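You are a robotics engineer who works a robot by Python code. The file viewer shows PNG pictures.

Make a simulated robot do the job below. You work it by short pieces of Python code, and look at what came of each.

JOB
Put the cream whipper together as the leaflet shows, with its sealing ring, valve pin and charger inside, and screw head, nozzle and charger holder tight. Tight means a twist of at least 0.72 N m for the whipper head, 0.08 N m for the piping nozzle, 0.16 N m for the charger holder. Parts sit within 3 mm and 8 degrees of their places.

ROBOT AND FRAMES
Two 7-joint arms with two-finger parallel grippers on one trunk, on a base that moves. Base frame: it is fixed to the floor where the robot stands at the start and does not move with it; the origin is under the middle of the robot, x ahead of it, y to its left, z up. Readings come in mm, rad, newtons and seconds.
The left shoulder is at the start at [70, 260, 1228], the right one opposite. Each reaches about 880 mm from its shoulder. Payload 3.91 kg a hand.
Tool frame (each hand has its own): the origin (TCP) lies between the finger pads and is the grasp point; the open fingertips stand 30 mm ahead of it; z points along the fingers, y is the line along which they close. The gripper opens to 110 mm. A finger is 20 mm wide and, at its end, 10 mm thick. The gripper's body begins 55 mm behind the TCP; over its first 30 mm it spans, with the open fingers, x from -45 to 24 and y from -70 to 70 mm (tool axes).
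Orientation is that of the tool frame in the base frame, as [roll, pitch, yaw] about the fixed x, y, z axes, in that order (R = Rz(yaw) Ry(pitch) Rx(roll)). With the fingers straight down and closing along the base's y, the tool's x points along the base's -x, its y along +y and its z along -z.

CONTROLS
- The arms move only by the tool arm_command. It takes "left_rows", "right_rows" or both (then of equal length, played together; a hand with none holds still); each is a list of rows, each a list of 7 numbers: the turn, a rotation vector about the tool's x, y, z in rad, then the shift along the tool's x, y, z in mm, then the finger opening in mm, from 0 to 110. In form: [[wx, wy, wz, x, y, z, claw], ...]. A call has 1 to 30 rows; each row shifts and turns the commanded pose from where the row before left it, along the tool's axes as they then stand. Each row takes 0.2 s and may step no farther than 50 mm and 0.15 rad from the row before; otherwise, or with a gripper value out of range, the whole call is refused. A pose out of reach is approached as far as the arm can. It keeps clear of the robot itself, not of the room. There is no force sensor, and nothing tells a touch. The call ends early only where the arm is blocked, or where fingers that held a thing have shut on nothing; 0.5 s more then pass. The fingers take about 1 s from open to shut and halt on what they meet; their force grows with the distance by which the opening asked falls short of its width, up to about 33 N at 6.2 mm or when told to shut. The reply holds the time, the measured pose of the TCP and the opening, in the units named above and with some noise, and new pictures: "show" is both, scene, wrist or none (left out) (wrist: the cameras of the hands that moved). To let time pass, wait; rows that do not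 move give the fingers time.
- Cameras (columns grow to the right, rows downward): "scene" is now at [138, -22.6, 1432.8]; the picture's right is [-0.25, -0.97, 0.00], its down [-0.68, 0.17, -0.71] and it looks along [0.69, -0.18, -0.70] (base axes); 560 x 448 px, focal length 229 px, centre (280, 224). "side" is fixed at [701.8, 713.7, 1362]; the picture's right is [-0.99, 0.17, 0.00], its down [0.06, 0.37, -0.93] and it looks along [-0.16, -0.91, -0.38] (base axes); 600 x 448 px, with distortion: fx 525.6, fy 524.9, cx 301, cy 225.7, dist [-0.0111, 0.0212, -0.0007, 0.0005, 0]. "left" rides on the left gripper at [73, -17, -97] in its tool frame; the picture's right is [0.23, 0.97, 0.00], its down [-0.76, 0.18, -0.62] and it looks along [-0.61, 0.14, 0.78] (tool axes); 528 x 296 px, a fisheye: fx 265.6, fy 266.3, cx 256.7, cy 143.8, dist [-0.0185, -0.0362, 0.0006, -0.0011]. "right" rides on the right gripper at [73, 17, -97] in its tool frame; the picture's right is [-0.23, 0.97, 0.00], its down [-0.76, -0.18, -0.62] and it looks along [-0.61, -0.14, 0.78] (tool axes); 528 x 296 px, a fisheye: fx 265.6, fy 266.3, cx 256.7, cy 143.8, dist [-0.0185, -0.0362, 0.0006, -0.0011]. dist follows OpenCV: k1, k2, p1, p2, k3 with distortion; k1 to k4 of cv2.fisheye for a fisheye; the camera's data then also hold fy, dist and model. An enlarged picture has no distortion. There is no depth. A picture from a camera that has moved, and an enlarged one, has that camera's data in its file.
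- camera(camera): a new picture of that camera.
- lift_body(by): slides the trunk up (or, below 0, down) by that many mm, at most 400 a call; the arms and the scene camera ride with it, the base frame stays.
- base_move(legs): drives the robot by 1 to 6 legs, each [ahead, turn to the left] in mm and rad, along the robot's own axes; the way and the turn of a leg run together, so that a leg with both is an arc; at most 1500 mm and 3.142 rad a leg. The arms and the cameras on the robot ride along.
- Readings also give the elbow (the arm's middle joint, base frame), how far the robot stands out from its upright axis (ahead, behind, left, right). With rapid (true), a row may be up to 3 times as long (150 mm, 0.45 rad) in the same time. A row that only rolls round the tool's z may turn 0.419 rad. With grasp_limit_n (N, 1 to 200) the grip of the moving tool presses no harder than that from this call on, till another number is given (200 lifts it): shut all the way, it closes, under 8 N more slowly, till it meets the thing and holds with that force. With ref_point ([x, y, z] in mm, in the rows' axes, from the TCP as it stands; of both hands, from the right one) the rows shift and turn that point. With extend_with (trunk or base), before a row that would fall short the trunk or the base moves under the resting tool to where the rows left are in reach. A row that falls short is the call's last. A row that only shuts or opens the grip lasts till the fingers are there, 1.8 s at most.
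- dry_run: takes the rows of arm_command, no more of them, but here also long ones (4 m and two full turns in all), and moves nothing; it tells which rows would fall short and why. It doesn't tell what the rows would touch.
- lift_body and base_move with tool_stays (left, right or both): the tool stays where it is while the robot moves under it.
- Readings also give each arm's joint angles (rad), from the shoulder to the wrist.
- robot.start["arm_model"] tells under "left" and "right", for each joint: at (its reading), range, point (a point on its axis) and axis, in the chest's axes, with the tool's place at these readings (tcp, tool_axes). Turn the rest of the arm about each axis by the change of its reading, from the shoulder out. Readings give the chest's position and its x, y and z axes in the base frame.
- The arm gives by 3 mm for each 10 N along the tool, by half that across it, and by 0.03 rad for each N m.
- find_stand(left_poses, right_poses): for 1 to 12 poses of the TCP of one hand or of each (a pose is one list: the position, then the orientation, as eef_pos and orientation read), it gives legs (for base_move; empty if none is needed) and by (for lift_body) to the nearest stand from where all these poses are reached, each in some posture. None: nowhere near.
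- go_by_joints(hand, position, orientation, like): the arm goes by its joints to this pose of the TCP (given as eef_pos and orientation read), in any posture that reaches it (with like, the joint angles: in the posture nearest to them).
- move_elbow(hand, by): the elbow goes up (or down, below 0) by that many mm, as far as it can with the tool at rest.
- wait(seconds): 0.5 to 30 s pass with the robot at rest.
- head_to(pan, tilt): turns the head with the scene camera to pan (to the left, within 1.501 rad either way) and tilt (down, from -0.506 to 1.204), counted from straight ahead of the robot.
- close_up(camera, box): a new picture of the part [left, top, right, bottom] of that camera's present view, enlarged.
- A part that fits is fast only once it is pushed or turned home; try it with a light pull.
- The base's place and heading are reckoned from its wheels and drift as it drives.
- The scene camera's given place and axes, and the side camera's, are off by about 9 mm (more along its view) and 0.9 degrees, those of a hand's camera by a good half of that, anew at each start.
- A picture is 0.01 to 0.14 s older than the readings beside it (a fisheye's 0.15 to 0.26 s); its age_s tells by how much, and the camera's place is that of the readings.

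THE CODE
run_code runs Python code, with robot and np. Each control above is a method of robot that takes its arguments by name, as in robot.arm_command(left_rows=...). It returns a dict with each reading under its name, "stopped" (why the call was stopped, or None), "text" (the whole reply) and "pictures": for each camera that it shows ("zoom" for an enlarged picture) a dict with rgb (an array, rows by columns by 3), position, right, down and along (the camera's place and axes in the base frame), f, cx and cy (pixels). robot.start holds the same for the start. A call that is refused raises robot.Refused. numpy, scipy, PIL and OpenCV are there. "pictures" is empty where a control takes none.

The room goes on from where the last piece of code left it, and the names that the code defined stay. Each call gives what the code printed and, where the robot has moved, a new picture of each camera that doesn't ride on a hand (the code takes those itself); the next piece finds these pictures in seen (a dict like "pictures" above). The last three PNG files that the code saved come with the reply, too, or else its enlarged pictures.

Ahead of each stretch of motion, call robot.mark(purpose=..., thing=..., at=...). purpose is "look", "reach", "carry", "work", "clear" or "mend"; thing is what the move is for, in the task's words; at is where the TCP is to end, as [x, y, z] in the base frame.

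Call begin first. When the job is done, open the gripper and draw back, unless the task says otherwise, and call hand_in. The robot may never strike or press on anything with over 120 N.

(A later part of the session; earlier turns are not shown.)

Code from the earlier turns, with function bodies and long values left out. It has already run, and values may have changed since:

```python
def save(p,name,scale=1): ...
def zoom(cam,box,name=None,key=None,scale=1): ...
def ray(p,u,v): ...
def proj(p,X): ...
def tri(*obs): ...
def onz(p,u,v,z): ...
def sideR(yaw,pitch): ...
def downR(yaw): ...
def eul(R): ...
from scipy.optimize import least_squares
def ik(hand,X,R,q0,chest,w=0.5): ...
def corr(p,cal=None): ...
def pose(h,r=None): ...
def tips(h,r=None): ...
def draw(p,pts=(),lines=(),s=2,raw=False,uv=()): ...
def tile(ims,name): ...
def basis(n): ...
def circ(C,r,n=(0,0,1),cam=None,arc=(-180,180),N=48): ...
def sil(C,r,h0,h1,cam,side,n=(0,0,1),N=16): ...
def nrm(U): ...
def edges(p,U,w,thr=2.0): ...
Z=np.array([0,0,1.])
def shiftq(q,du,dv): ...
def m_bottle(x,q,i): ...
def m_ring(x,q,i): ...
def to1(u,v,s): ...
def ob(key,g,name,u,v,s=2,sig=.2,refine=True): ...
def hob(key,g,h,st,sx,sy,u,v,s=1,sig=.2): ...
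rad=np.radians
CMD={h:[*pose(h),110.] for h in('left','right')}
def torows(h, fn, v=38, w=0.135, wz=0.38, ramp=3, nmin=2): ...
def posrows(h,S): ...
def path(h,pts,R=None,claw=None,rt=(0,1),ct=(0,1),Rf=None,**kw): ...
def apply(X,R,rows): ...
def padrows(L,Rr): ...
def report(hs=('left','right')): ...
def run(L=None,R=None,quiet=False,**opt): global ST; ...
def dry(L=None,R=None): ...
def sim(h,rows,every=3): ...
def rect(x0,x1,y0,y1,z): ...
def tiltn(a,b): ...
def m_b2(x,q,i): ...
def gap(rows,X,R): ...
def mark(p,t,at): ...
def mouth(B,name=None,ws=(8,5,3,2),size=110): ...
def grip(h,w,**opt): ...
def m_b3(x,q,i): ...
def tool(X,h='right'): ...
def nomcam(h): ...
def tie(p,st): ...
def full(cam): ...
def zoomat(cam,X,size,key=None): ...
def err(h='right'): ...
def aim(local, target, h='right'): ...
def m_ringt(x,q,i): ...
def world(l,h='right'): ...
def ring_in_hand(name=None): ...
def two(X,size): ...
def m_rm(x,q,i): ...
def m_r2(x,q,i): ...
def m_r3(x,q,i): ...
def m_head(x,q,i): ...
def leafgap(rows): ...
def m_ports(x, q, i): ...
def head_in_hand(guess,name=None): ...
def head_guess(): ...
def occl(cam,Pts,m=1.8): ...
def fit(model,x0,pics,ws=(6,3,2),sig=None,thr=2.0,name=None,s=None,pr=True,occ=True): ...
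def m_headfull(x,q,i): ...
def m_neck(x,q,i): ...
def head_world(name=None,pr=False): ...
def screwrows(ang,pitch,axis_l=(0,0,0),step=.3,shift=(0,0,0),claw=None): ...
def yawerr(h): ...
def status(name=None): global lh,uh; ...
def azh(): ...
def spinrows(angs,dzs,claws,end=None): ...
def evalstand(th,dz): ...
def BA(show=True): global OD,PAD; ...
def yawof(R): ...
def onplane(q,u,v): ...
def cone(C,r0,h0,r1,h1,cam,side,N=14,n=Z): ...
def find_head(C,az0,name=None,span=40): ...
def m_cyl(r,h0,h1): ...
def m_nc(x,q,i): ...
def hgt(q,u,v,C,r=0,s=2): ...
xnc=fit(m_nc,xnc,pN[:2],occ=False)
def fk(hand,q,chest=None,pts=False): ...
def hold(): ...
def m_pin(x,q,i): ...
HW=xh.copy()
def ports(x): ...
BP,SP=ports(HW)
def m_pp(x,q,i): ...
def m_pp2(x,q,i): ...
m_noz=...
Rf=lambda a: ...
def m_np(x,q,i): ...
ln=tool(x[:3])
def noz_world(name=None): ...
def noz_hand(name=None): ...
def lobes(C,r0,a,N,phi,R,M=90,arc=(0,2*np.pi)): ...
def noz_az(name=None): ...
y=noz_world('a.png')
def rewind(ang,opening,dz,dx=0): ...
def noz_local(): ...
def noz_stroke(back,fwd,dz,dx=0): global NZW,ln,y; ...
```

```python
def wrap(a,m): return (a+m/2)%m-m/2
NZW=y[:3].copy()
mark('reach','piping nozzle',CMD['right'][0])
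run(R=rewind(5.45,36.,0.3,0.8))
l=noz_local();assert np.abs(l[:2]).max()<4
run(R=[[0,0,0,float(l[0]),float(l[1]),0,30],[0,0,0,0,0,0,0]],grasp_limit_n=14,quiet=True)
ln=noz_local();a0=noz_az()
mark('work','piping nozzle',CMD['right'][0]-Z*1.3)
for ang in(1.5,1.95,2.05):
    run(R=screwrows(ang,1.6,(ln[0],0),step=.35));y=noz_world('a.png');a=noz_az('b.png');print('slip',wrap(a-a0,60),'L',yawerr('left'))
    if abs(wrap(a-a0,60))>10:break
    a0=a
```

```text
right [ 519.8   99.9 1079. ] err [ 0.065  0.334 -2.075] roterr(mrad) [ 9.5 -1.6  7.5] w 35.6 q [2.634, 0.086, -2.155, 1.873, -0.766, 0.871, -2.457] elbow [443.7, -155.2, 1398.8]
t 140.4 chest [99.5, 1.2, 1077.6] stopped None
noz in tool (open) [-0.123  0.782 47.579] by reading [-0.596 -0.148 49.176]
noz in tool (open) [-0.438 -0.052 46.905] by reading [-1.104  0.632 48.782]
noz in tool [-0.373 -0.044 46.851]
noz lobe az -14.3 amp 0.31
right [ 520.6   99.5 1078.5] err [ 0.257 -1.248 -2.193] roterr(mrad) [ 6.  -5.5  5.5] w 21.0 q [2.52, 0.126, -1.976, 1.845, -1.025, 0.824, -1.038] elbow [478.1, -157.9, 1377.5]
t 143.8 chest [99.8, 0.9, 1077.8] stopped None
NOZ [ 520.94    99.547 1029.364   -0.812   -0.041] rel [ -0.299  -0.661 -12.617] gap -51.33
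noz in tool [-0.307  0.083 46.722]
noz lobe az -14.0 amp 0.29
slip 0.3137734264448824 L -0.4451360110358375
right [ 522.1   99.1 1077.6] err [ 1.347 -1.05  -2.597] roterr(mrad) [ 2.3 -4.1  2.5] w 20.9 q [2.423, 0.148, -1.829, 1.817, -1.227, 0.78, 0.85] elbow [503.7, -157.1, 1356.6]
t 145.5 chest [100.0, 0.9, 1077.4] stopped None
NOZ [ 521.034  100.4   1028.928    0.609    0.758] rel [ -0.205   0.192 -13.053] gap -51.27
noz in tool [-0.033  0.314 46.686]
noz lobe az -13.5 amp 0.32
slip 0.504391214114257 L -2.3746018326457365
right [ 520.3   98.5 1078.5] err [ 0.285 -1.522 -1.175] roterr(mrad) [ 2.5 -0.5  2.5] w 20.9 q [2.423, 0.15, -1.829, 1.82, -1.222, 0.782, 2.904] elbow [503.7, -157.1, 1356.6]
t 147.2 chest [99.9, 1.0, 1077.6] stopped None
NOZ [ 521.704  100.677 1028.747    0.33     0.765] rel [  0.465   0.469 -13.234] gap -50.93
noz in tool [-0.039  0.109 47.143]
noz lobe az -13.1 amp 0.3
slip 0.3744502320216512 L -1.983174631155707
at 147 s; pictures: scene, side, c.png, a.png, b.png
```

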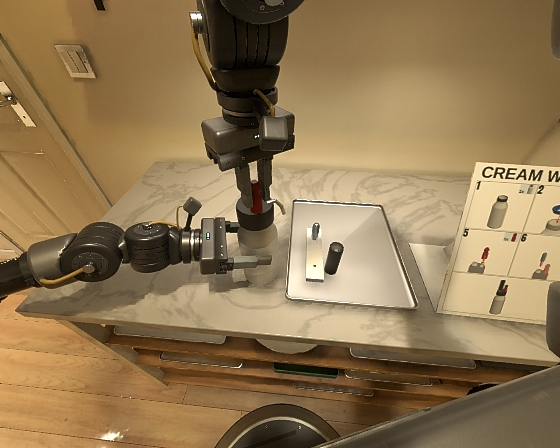

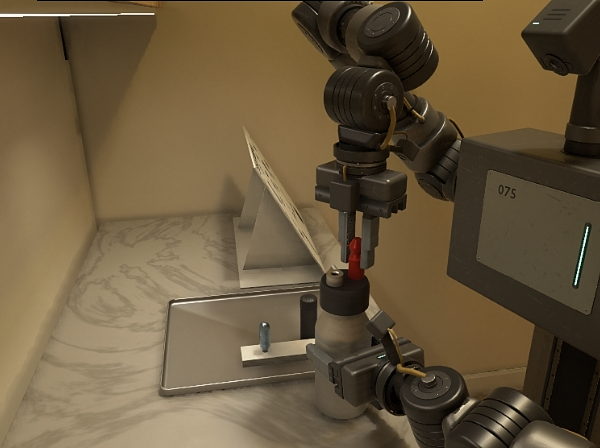

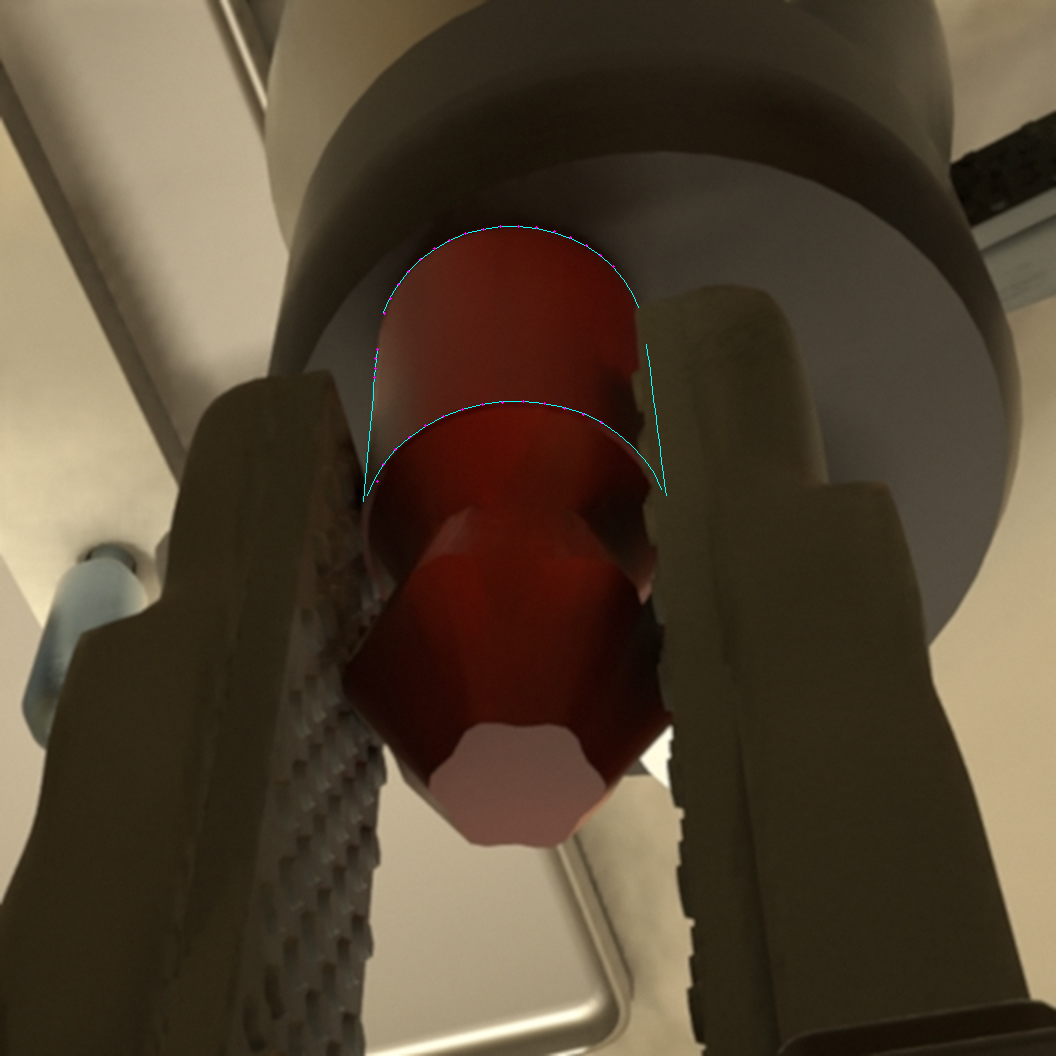

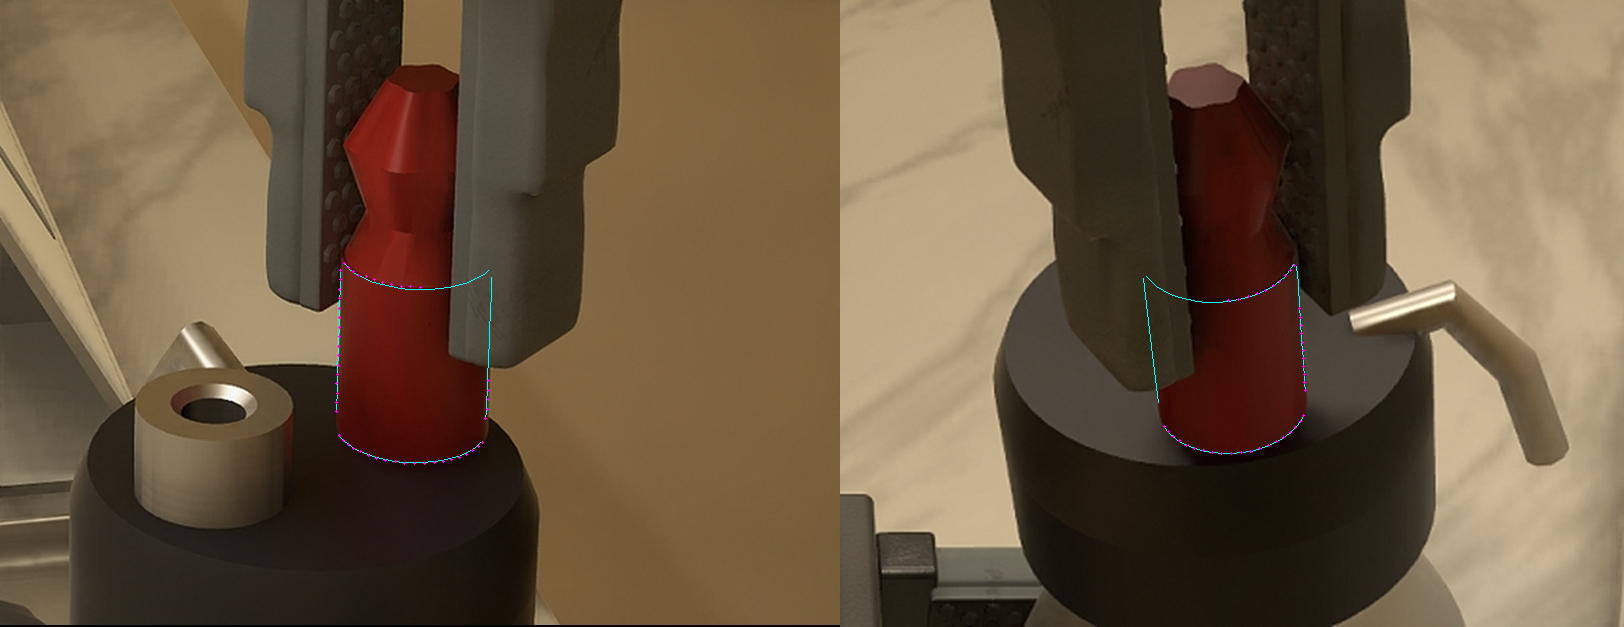

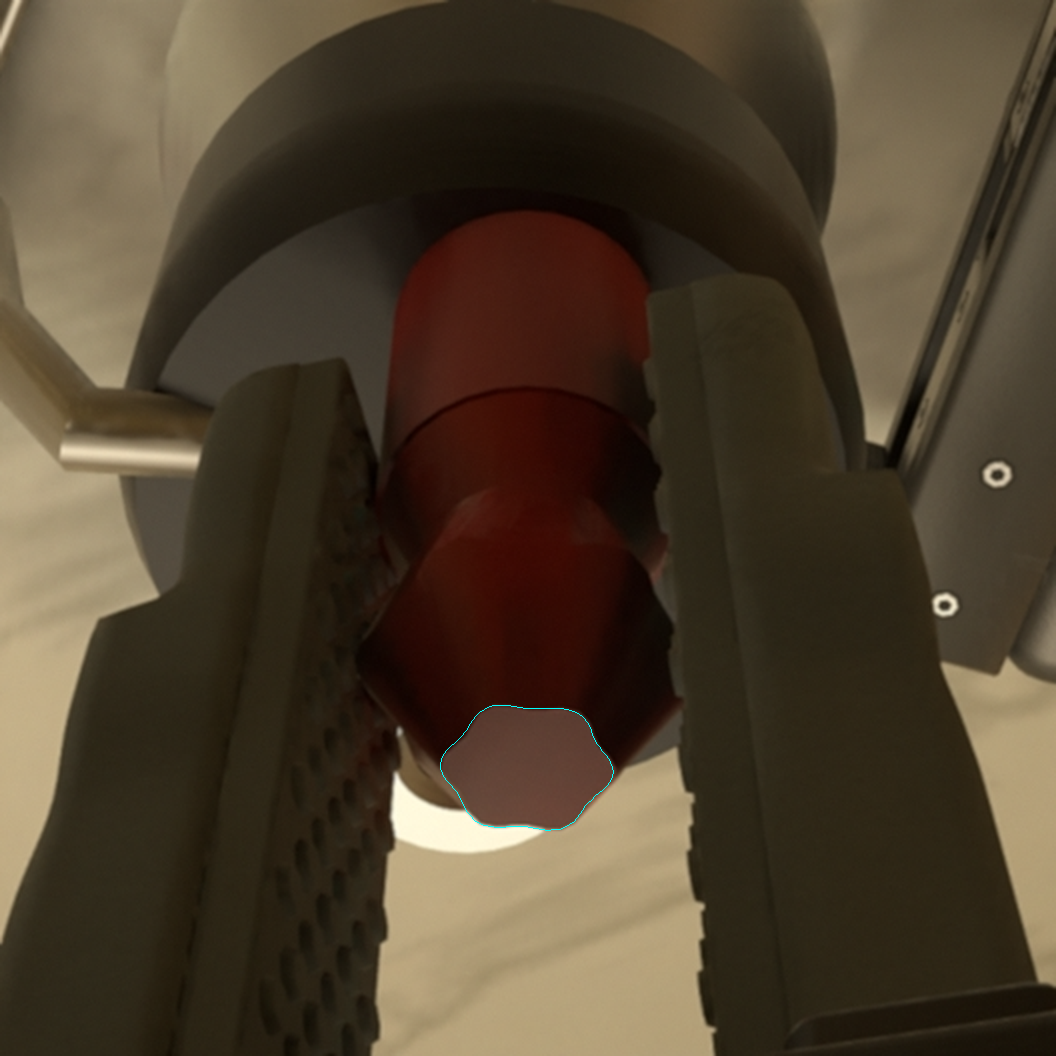

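```python
NZW=y[:3].copy()
mark('reach','piping nozzle',CMD['right'][0])
run(R=rewind(4.1,36.,0.,0.))
l=noz_local();assert np.abs(l[:2]).max()<4
run(R=[[0,0,0,float(l[0]),float(l[1]),0,30],[0,0,0,0,0,0,0]],grasp_limit_n=14,quiet=True)
ln=noz_local();a0=noz_az()
mark('work','piping nozzle',CMD['right'][0]-Z*.8)
for ang in(2.45,.55,.55,.55):
    run(R=screwrows(ang,1.8,(ln[0],0),step=.35 if ang>1 else .19));y=noz_world('a.png');a=noz_az('b.png');print('slip',wrap(a-a0,60),'L',yawerr('left'))
    if abs(wrap(a-a0,60))>8:break
    a0=a
```

```text
right [ 518.4  100.4 1076.9] err [-1.615  0.378 -2.775] roterr(mrad) [ 3.3 -2.3  5.5] w 35.9 q [2.632, 0.079, -2.159, 1.868, -0.764, 0.874, -1.059] elbow [442.0, -152.6, 1399.6]
t 150.7 chest [99.6, 0.8, 1077.5] stopped None
noz in tool (open) [ 0.196  0.621 47.124] by reading [-0.236  3.19  48.161]
noz in tool (open) [-0.361 -0.001 48.742] by reading [-0.177  1.681 50.857]
noz in tool [-0.202  0.13  48.44 ]
noz lobe az -18.1 amp 0.32
right [ 520.1  100.2 1076.5] err [-0.808  0.53  -2.473] roterr(mrad) [ 2.6 -1.1  7.5] w 20.9 q [2.452, 0.145, -1.876, 1.826, -1.162, 0.798, 1.265] elbow [498.0, -158.8, 1363.2]
t 154.4 chest [99.4, 0.9, 1077.8] stopped None
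NOZ [ 521.238   99.62  1027.992    0.296    0.523] rel [ -0.001  -0.588 -13.988] gap -50.98
noz in tool [ 1.463  0.223 48.312]
noz lobe az -9.4 amp 0.24
slip 8.773371295331714 L -1.043934116047173
at 154 s; pictures: scene, side, c.png, a.png, b.png
```

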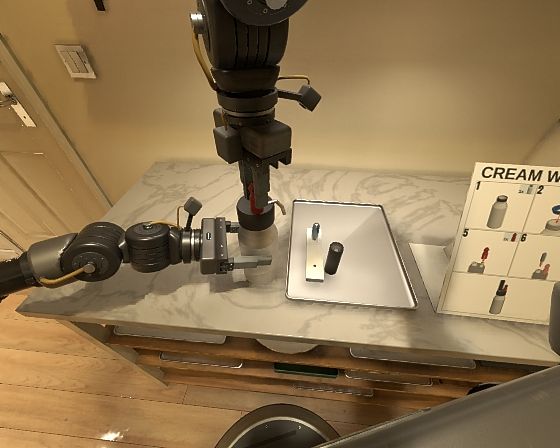

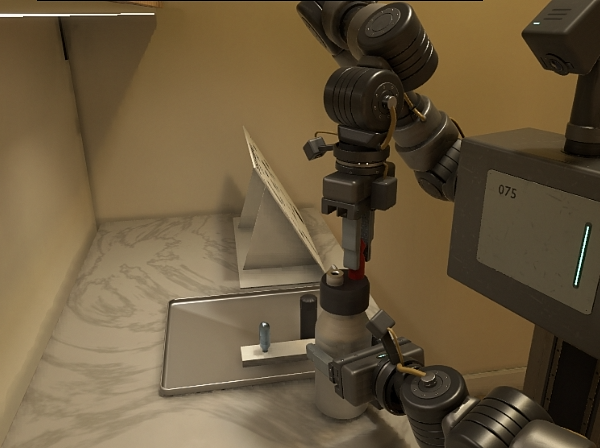

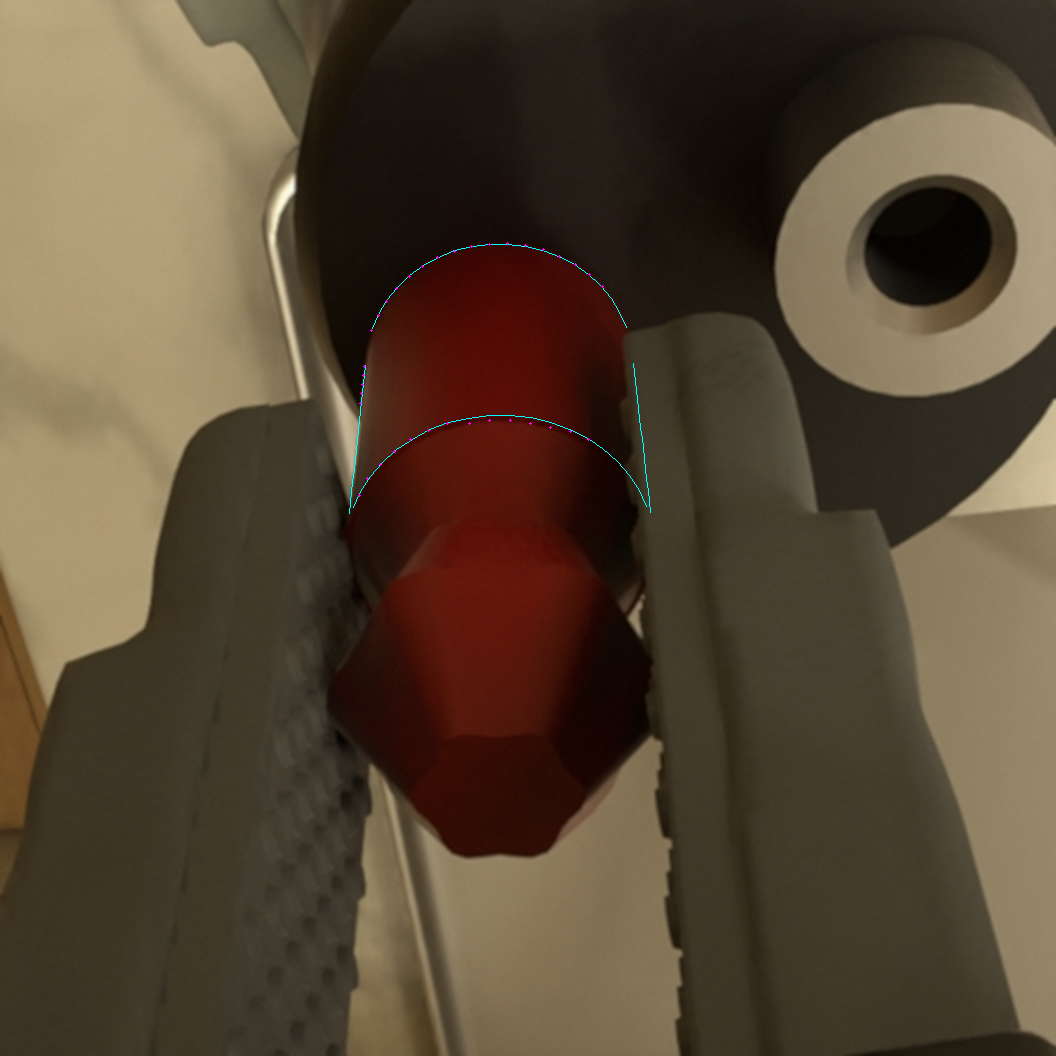

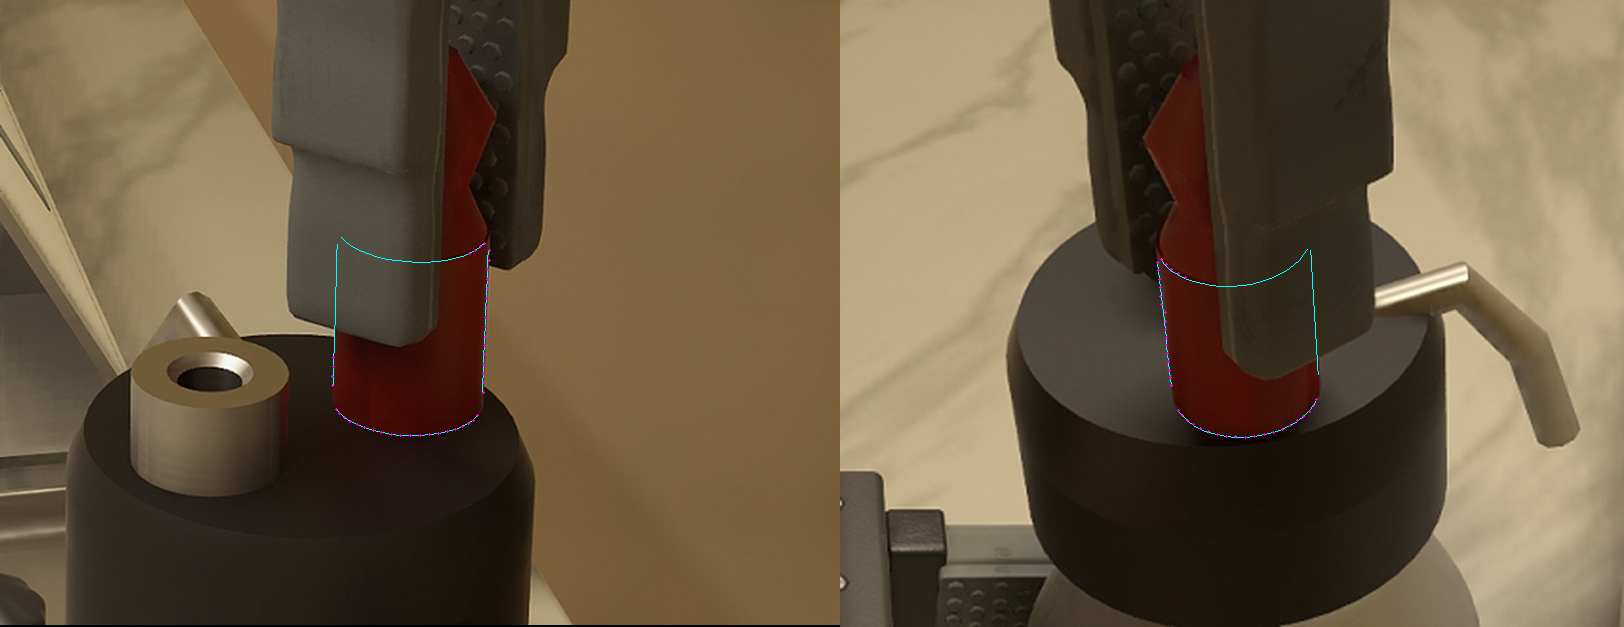

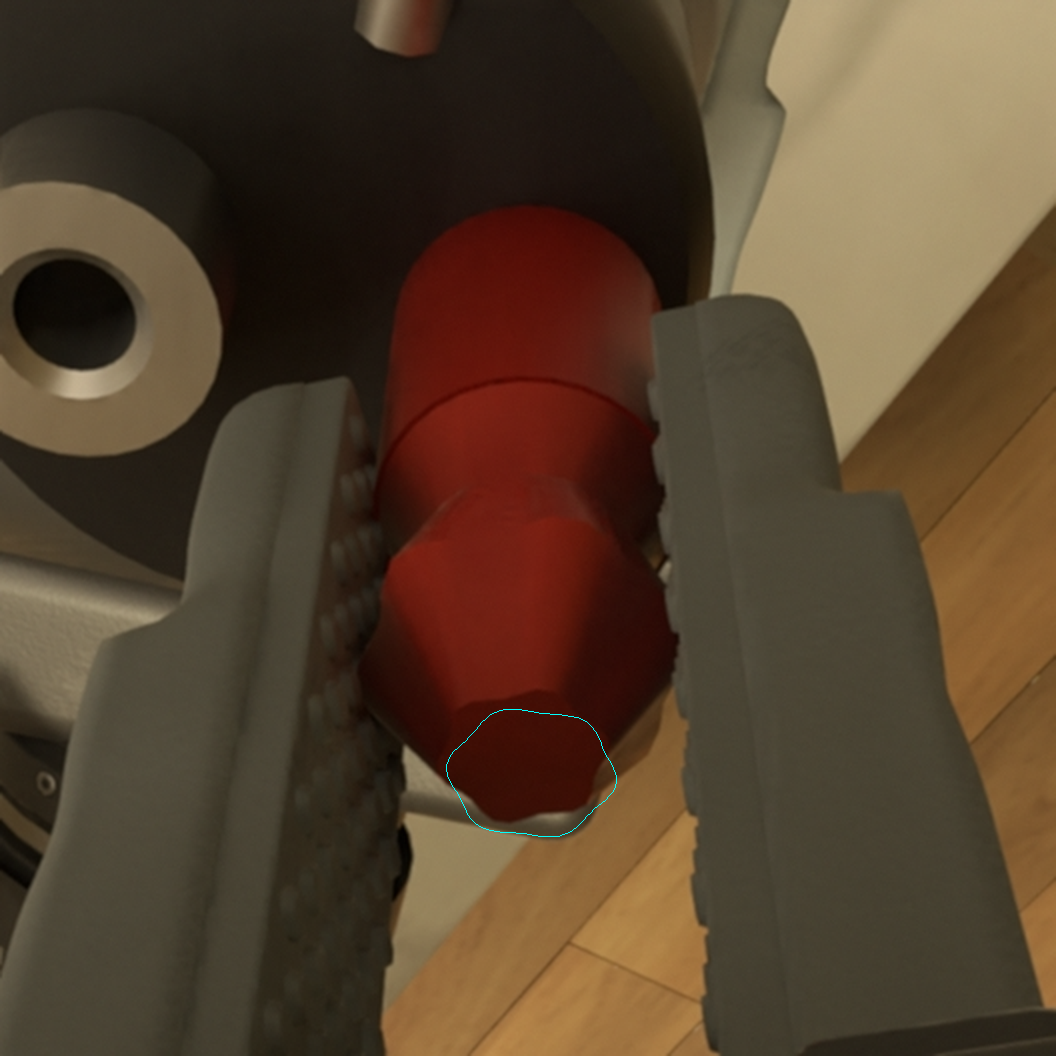

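```python
def noz_az(name=None):
    global ln
    p=zoomat('right',world(ln)+Z*30,70);x=fit(m_noz,world(ln),[p],ws=(12,6,2),sig=[3,3,.5],pr=False);ln=tool(x)
    T,R=pose('right');C=world(ln-[0,0,55.9]);q=corr(p)
    x=fit(lambda x,q,i:[circ(C+shiftq(q,x[0],x[1]),4.85,N=60)],[0,0],[p],ws=(9,6),pr=False,occ=False,thr=1);C=C+shiftq(q,*x)
    L=lobes(C,4.85,0,6,0,R,121)[:-1];E,N,ok=edges(p,proj(q,L),5,1);Pq=np.array([R.T@(onz(q,*e,C[2])-C) for e in E[ok]])
    t=np.arctan2(Pq[:,1],Pq[:,0]);r=np.hypot(Pq[:,0],Pq[:,1])
    A=np.stack([t*0+1,np.cos(t),np.sin(t),np.cos(6*t),np.sin(6*t)],1);c=least_squares(lambda c:A@c-r,[4.85,0,0,0,0],loss='cauchy',f_scale=.1).x
    phi=np.arctan2(c[4],c[3])/6
    if name:draw(p,lines=[lobes(C,c[0],np.hypot(c[3],c[4]),6,phi,R)]).save(name)
    print('noz in tool',ln,'lobe az',round(np.degrees(phi),1),'amp',round(np.hypot(c[3],c[4]),2));return np.degrees(phi)
a0=noz_az('c.png')
run(R=screwrows(.45,1.5,(ln[0],0),step=.12),grasp_limit_n=17);y=noz_world('a.png');a=noz_az('b.png');print('slip',wrap(a-a0,60),'of',np.degrees(.45),'L',yawerr('left'))
```

```text
noz in tool [ 1.313  0.198 48.49 ] lobe az 29.3 amp 0.33
right [ 521.6  100.  1077.1] err [ 0.199  0.013 -1.766] roterr(mrad) [10.4 -2.1 10.5] w 21.3 q [2.41, 0.155, -1.813, 1.82, -1.232, 0.77, 1.698] elbow [509.0, -157.1, 1355.9]
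t 155.6 chest [99.4, 0.8, 1077.8] stopped None
NOZ [ 521.322   99.084 1027.943   -0.034   -0.379] rel [  0.083  -1.124 -14.038] gap -50.92
noz in tool [ 3.299  0.14  48.355] lobe az 13.5 amp 0.34
slip -15.776983066652557 of 25.783100780887047 L -3.146824420685081
at 156 s; pictures: scene, side, c.png, a.png, b.png
```

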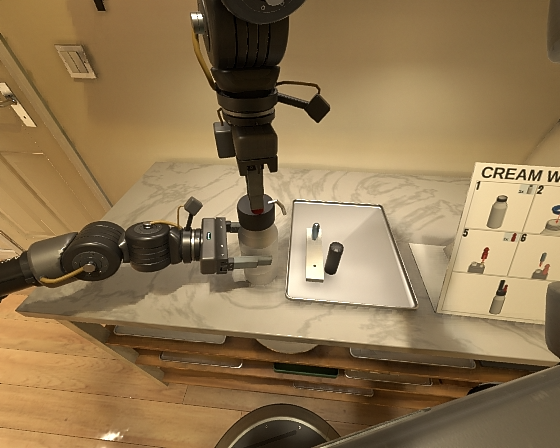

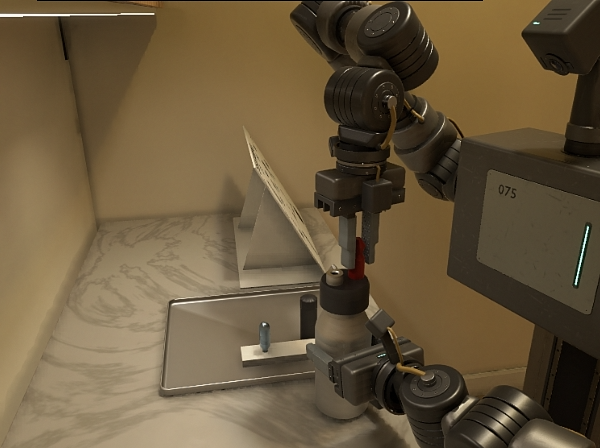

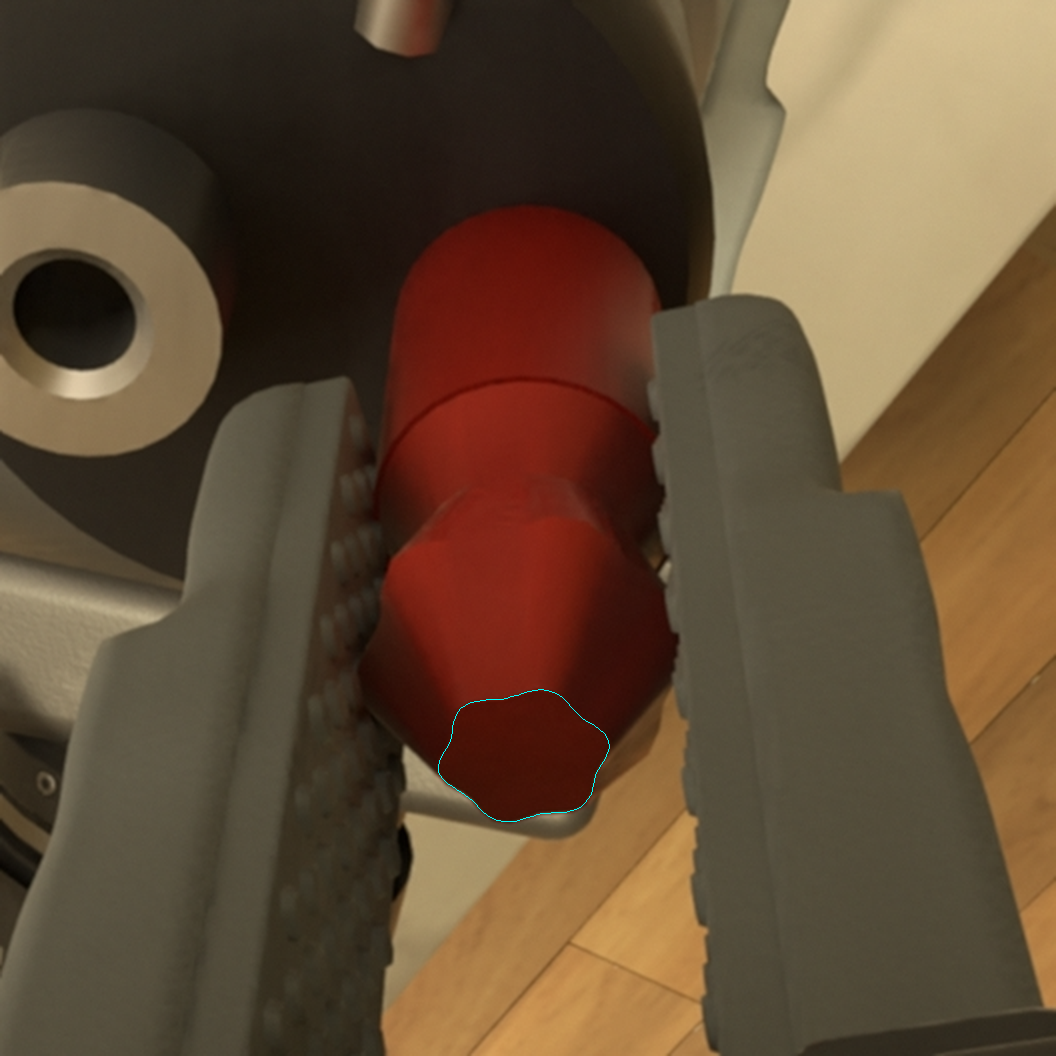

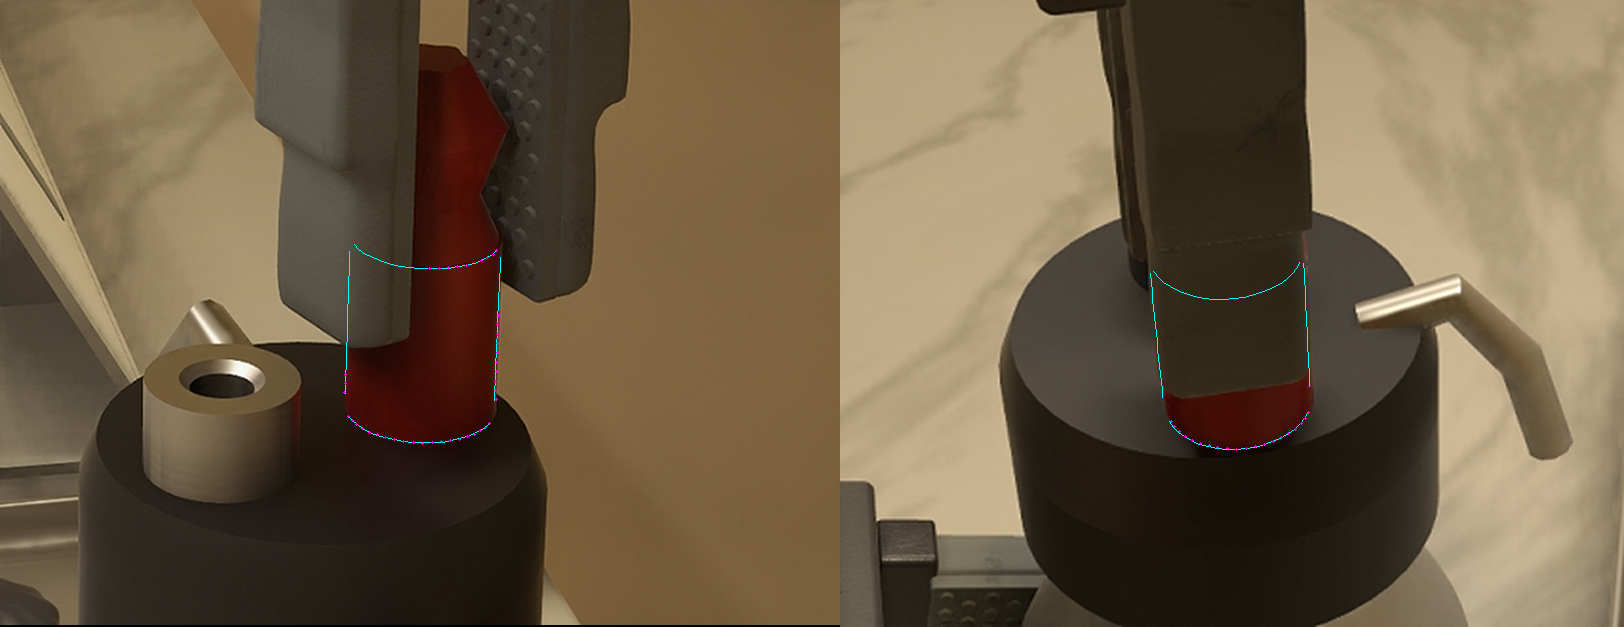

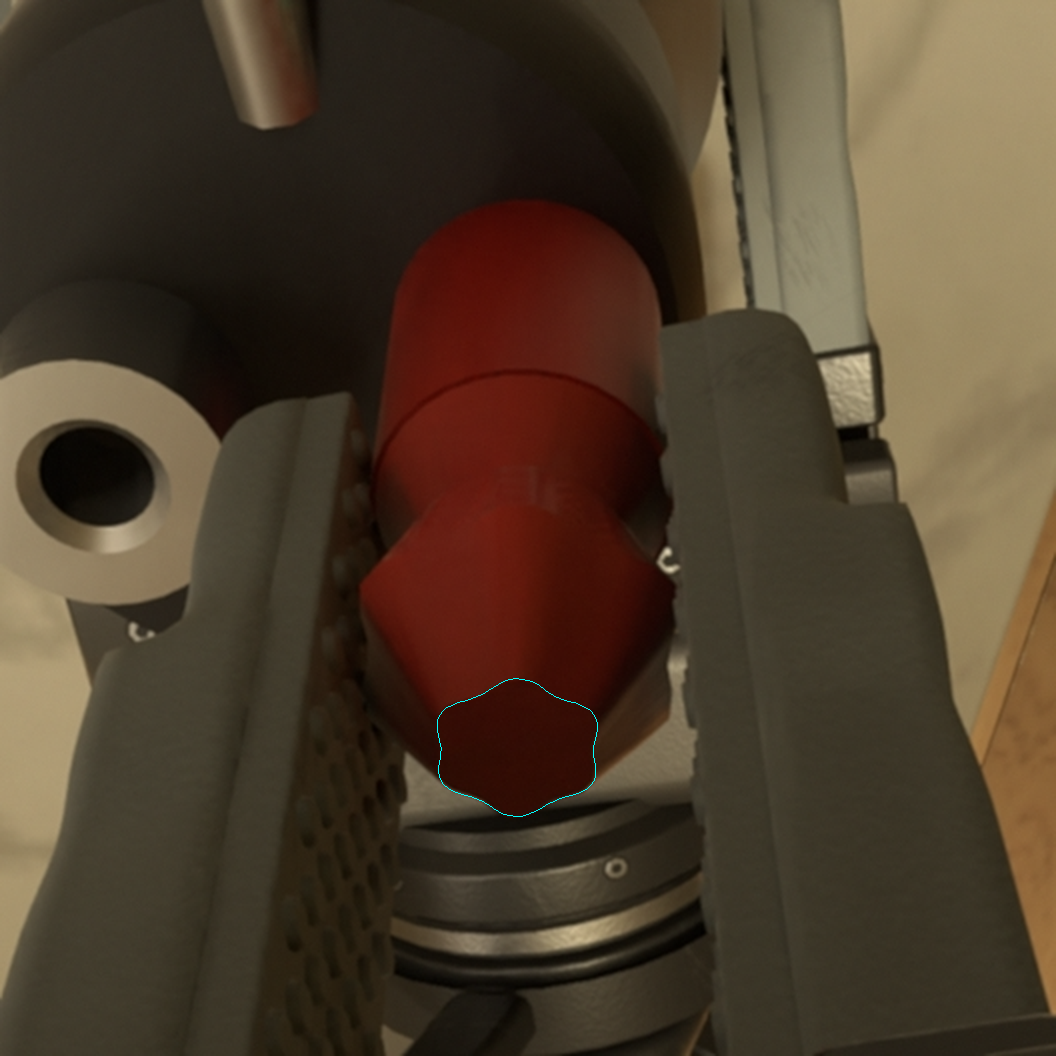

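```python
a0=a;R0=CMD['right'][1]
run(R=screwrows(.3,0,(ln[0],0),step=.1,shift=R0[:,0]*1.2),grasp_limit_n=22);y=noz_world('a.png');a=noz_az('b.png');print('slip',wrap(a-a0,60),'of',np.degrees(.3),'L',yawerr('left'))
```

```text
right [ 521.9   98.5 1078.4] err [-0.876 -0.552 -0.466] roterr(mrad) [5.8 3.9 7.5] w 20.2 q [2.428, 0.154, -1.847, 1.822, -1.199, 0.785, 2.0] elbow [506.2, -158.4, 1360.0]
t 156.9 chest [98.9, 0.3, 1078.6] stopped None
NOZ [ 520.371   95.813 1029.181   -0.089    0.072] rel [ -0.868  -4.394 -12.8  ] gap -49.68
noz in tool [ 0.513  0.056 48.241] lobe az -4.1 amp 0.33
slip -17.61906191372165 of 17.188733853924695 L -2.0984361972857988
at 157 s; pictures: scene, side, a.png, b.png
```

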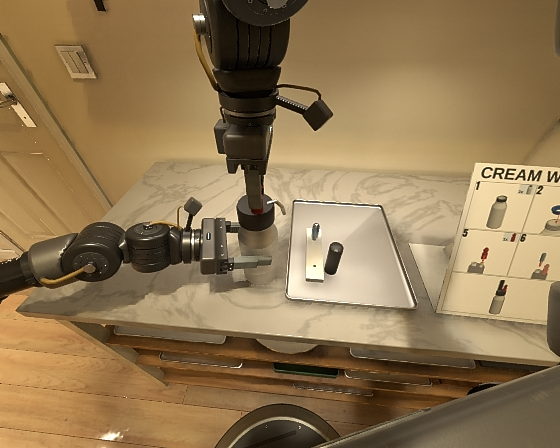

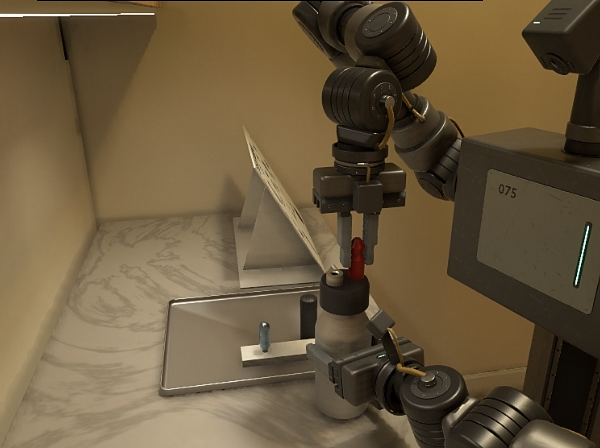

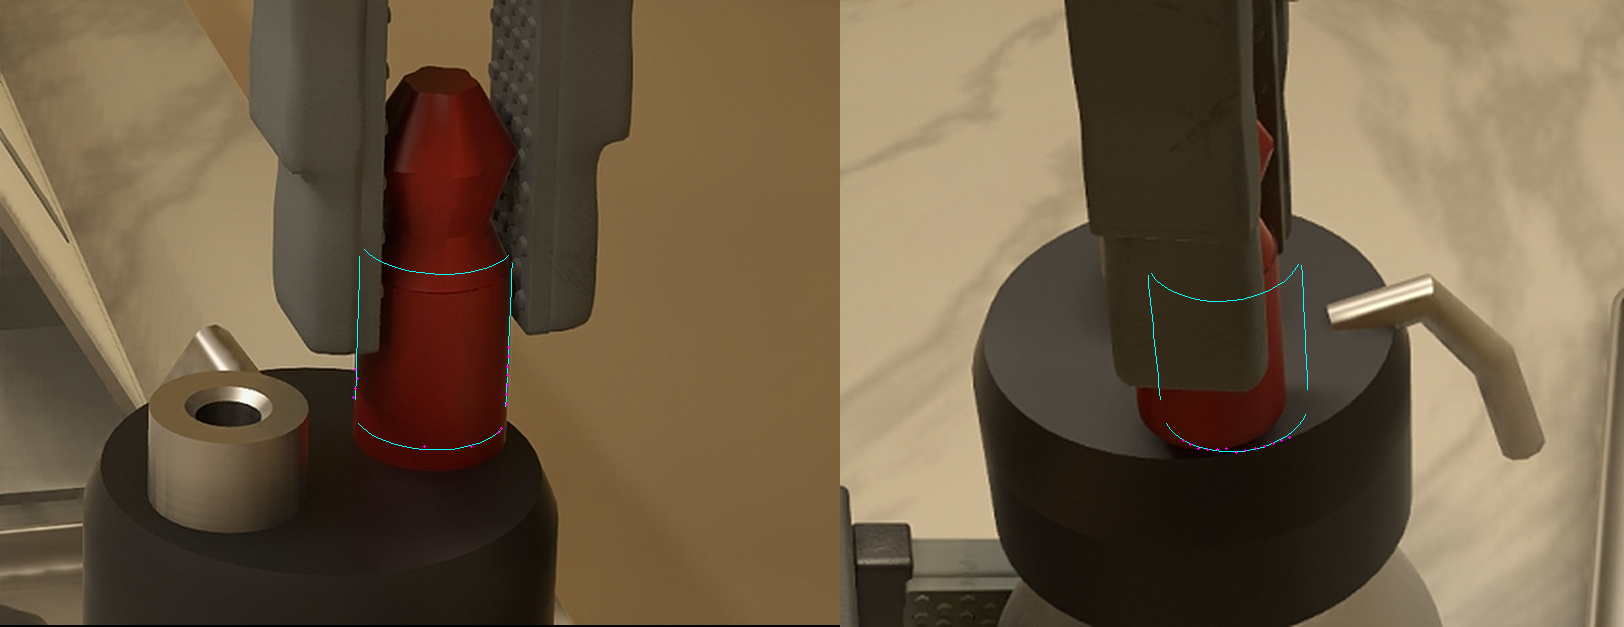

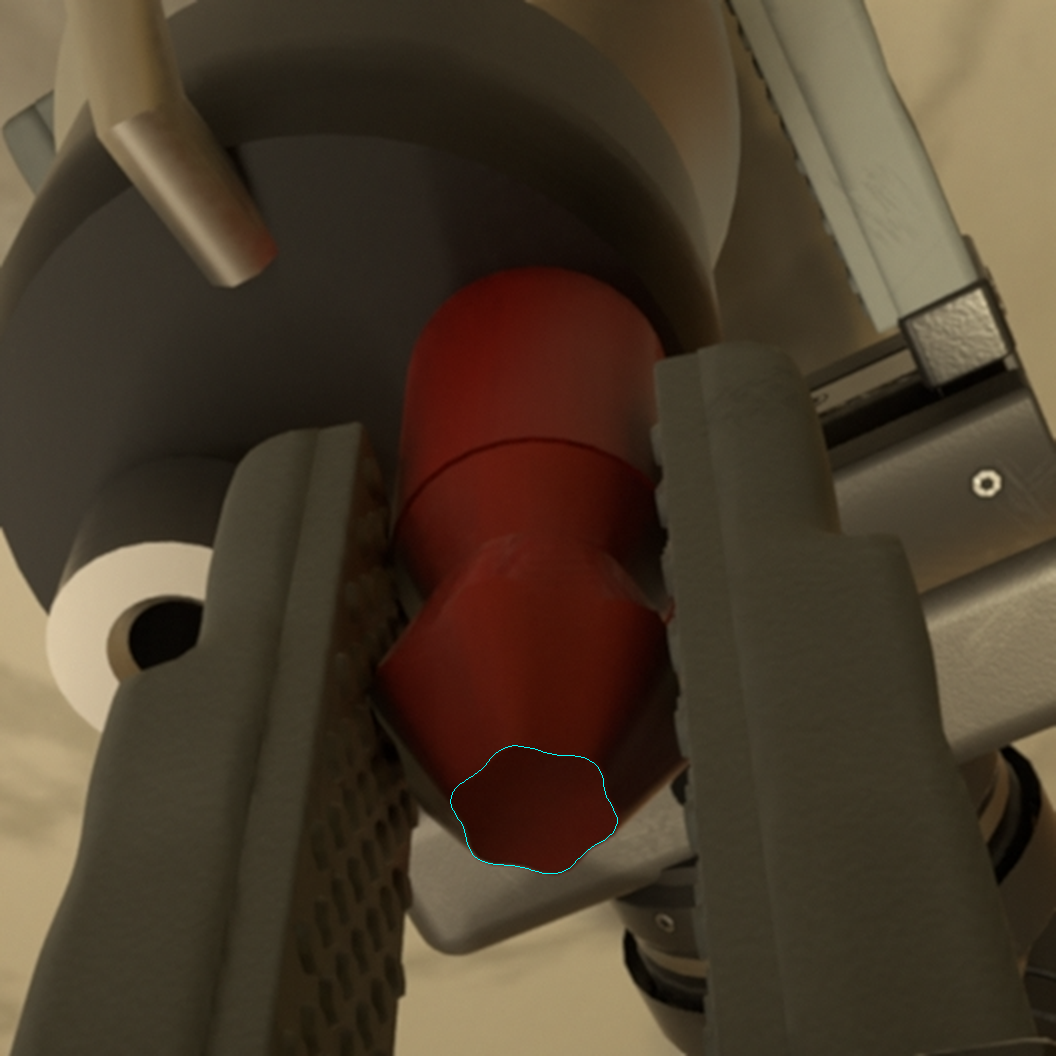

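```python
CH=np.array([xnc[5],xnc[6],865.])
mark('clear','piping nozzle',CMD['right'][0]+Z*45)
grip('right',38)
X0=CMD['right'][0]
Rr=path('right',[X0+Z*44,X0+[28,-26,56],[620,0,1085],[CH[0],CH[1],1010],[CH[0],CH[1],931]],R=downR(rad(150)),claw=32,ct=(.3,.6),rt=(.1,.8),v=34)
r=robot.dry_run(right_rows=Rr);print(r['text']);print(leafgap(Rr));sim('right',Rr,1)
```

```text
right [ 522.1   99.3 1076.7] err [-0.676  0.248 -2.166] roterr(mrad) [5.  0.8 2.5] w 38.7 q [2.428, 0.154, -1.847, 1.824, -1.199, 0.782, 2.007] elbow [506.2, -158.4, 1360.0]
t 157.7 chest [99.3, 0.4, 1078.6] stopped None
every row is in reach
[294. 303. 310. 310. 305. 298. 287. 273. 265. 257. 244. 229. 218. 213.]
0 [ 523.   99. 1089.] [ 2.45  0.14 -1.85  1.79 -1.21  0.82  1.98] 0.0 [ 496. -156. 1365.]
1 [ 523.   99. 1110.] [ 2.49  0.13 -1.87  1.75 -1.24  0.87  1.93] 0.0 [ 484. -157. 1375.]
2 [ 529.   93. 1129.] [ 2.54  0.13 -1.91  1.7  -1.25  0.93  1.77] 0.0 [ 471. -161. 1385.]
3 [ 551.   73. 1135.] [ 2.57  0.16 -1.98  1.69 -1.24  0.95  1.58] 0.0 [ 470. -176. 1389.]
4 [ 572.   51. 1129.] [ 2.57  0.21 -2.05  1.7  -1.22  0.93  1.41] 0.0 [ 474. -192. 1387.]
5 [ 591.   30. 1117.] [ 2.56  0.25 -2.11  1.72 -1.2   0.9   1.25] 0.0 [ 482. -207. 1383.]
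6 [ 609.   11. 1100.] [ 2.55  0.29 -2.16  1.75 -1.17  0.86  1.11] 0.0 [ 492. -221. 1375.]
7 [ 622.   -2. 1081.] [ 2.52  0.32 -2.2   1.77 -1.14  0.82  0.98] 0.0 [ 501. -230. 1367.]
8 [ 633.  -11. 1054.] [ 2.49  0.35 -2.23  1.81 -1.1   0.76  0.87] 0.0 [ 514. -236. 1356.]
9 [ 640.  -16. 1024.] [ 2.44  0.36 -2.26  1.84 -1.05  0.69  0.77] 0.0 [ 527. -238. 1343.]
10 [641. -17. 993.] [ 2.39  0.37 -2.27  1.88 -1.01  0.62  0.72] 0.0 [ 540. -237. 1329.]
11 [641. -17. 962.] [ 2.33  0.38 -2.28  1.91 -0.99  0.54  0.74] 0.0 [ 554. -234. 1313.]
12 [641. -17. 941.] [ 2.29  0.38 -2.29  1.92 -0.97  0.49  0.76] 0.0 [ 562. -232. 1301.]
13 [641. -17. 931.] [ 2.27  0.38 -2.29  1.93 -0.96  0.47  0.76] 0.0 [ 567. -230. 1296.]
at 158 s; pictures: scene, side
```

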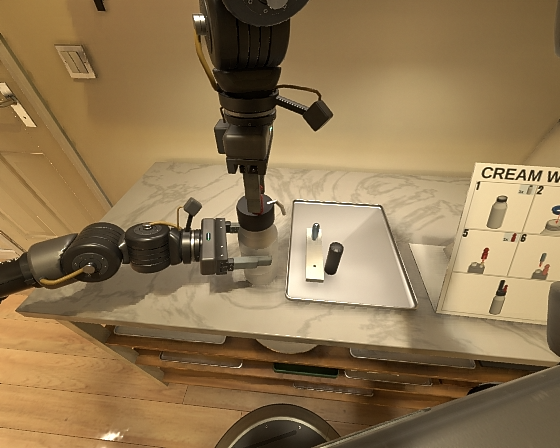

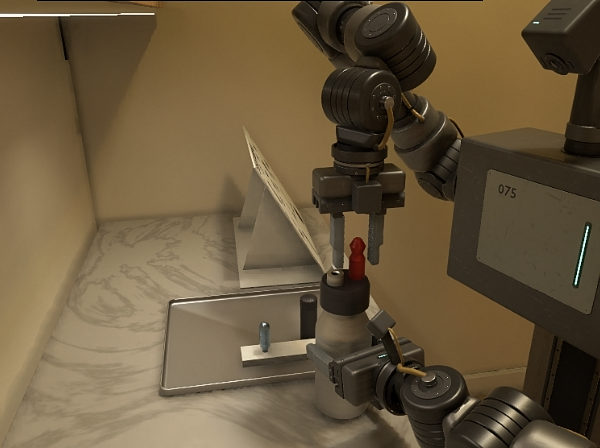

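```python
mark('reach','charger',CH+Z*26)
run(R=Rr+[[0.]*6+[32.]])
def m_ch(x,q,i):
    c=q['position'];C=x[:3];n=tiltn(*x[3:5]) if len(x)>3 else Z
    return [sil(C,8.9,-14,18,c,s,n,N=20) for s in(1,-1)]
p=zoomat('right',CH,80);q=corr(p)
draw(p,[CH+Z*28],m_ch(CH,q,0)+[circ(CH+Z*21,8.9),circ(CH-Z*16.3,8.9),circ([CH[0],CH[1],837.9],4.8)]).save('a.png');print(tool(CH))
pp=two(HW[:3]+Z*8,140)
def m_big(x,q,i):
    c=q['position'];return [circ(x[:3],11.25),circ(x[:3],6.15,N=24)]
BPm=fit(m_big,BP,pp[:1]+pp[1:],sig=[1,1,.3],name='b.png')
def m_headb(x,q,i):
    m=m_headfull(x,q,i);return ([m[0]] if i==0 else [])+m[2:]
xh=fit(m_headb,HW,pp);y=fit(m_noz,[SP[0],SP[1],1028,0,0],pp);print(ports(xh))
tile([draw(p,tips('right'),s=1.4) for p in two(CH+Z*20,130)],'c.png')
```

```text
right [642.5 -16.2 929.2] err [ 1.913  0.602 -1.8  ] roterr(mrad) [ 6.3 -0.2  7.6] w 32.4 q [2.208, 0.422, -2.175, 1.913, -1.077, 0.436, 0.726] elbow [579.3, -241.2, 1273.4]
t 161.0 chest [99.5, 0.4, 1076.5] stopped None
[-1.174  1.826 64.195]
fit [ 553.687  112.277 1041.812] n 116 med 0.23 in 0.84
fit [ 538.837  106.737 1027.908    7.572    0.437    0.081] n 170 med 0.03 in 0.99
fit [ 521.087   99.998 1027.976    0.042   -0.078] n 143 med 0.22 in 0.94
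(array([ 553.672,  112.625, 1041.988]), array([ 521.337,   99.763, 1042.14 ]))
at 161 s; pictures: scene, side, a.png, b.png, c.png
```

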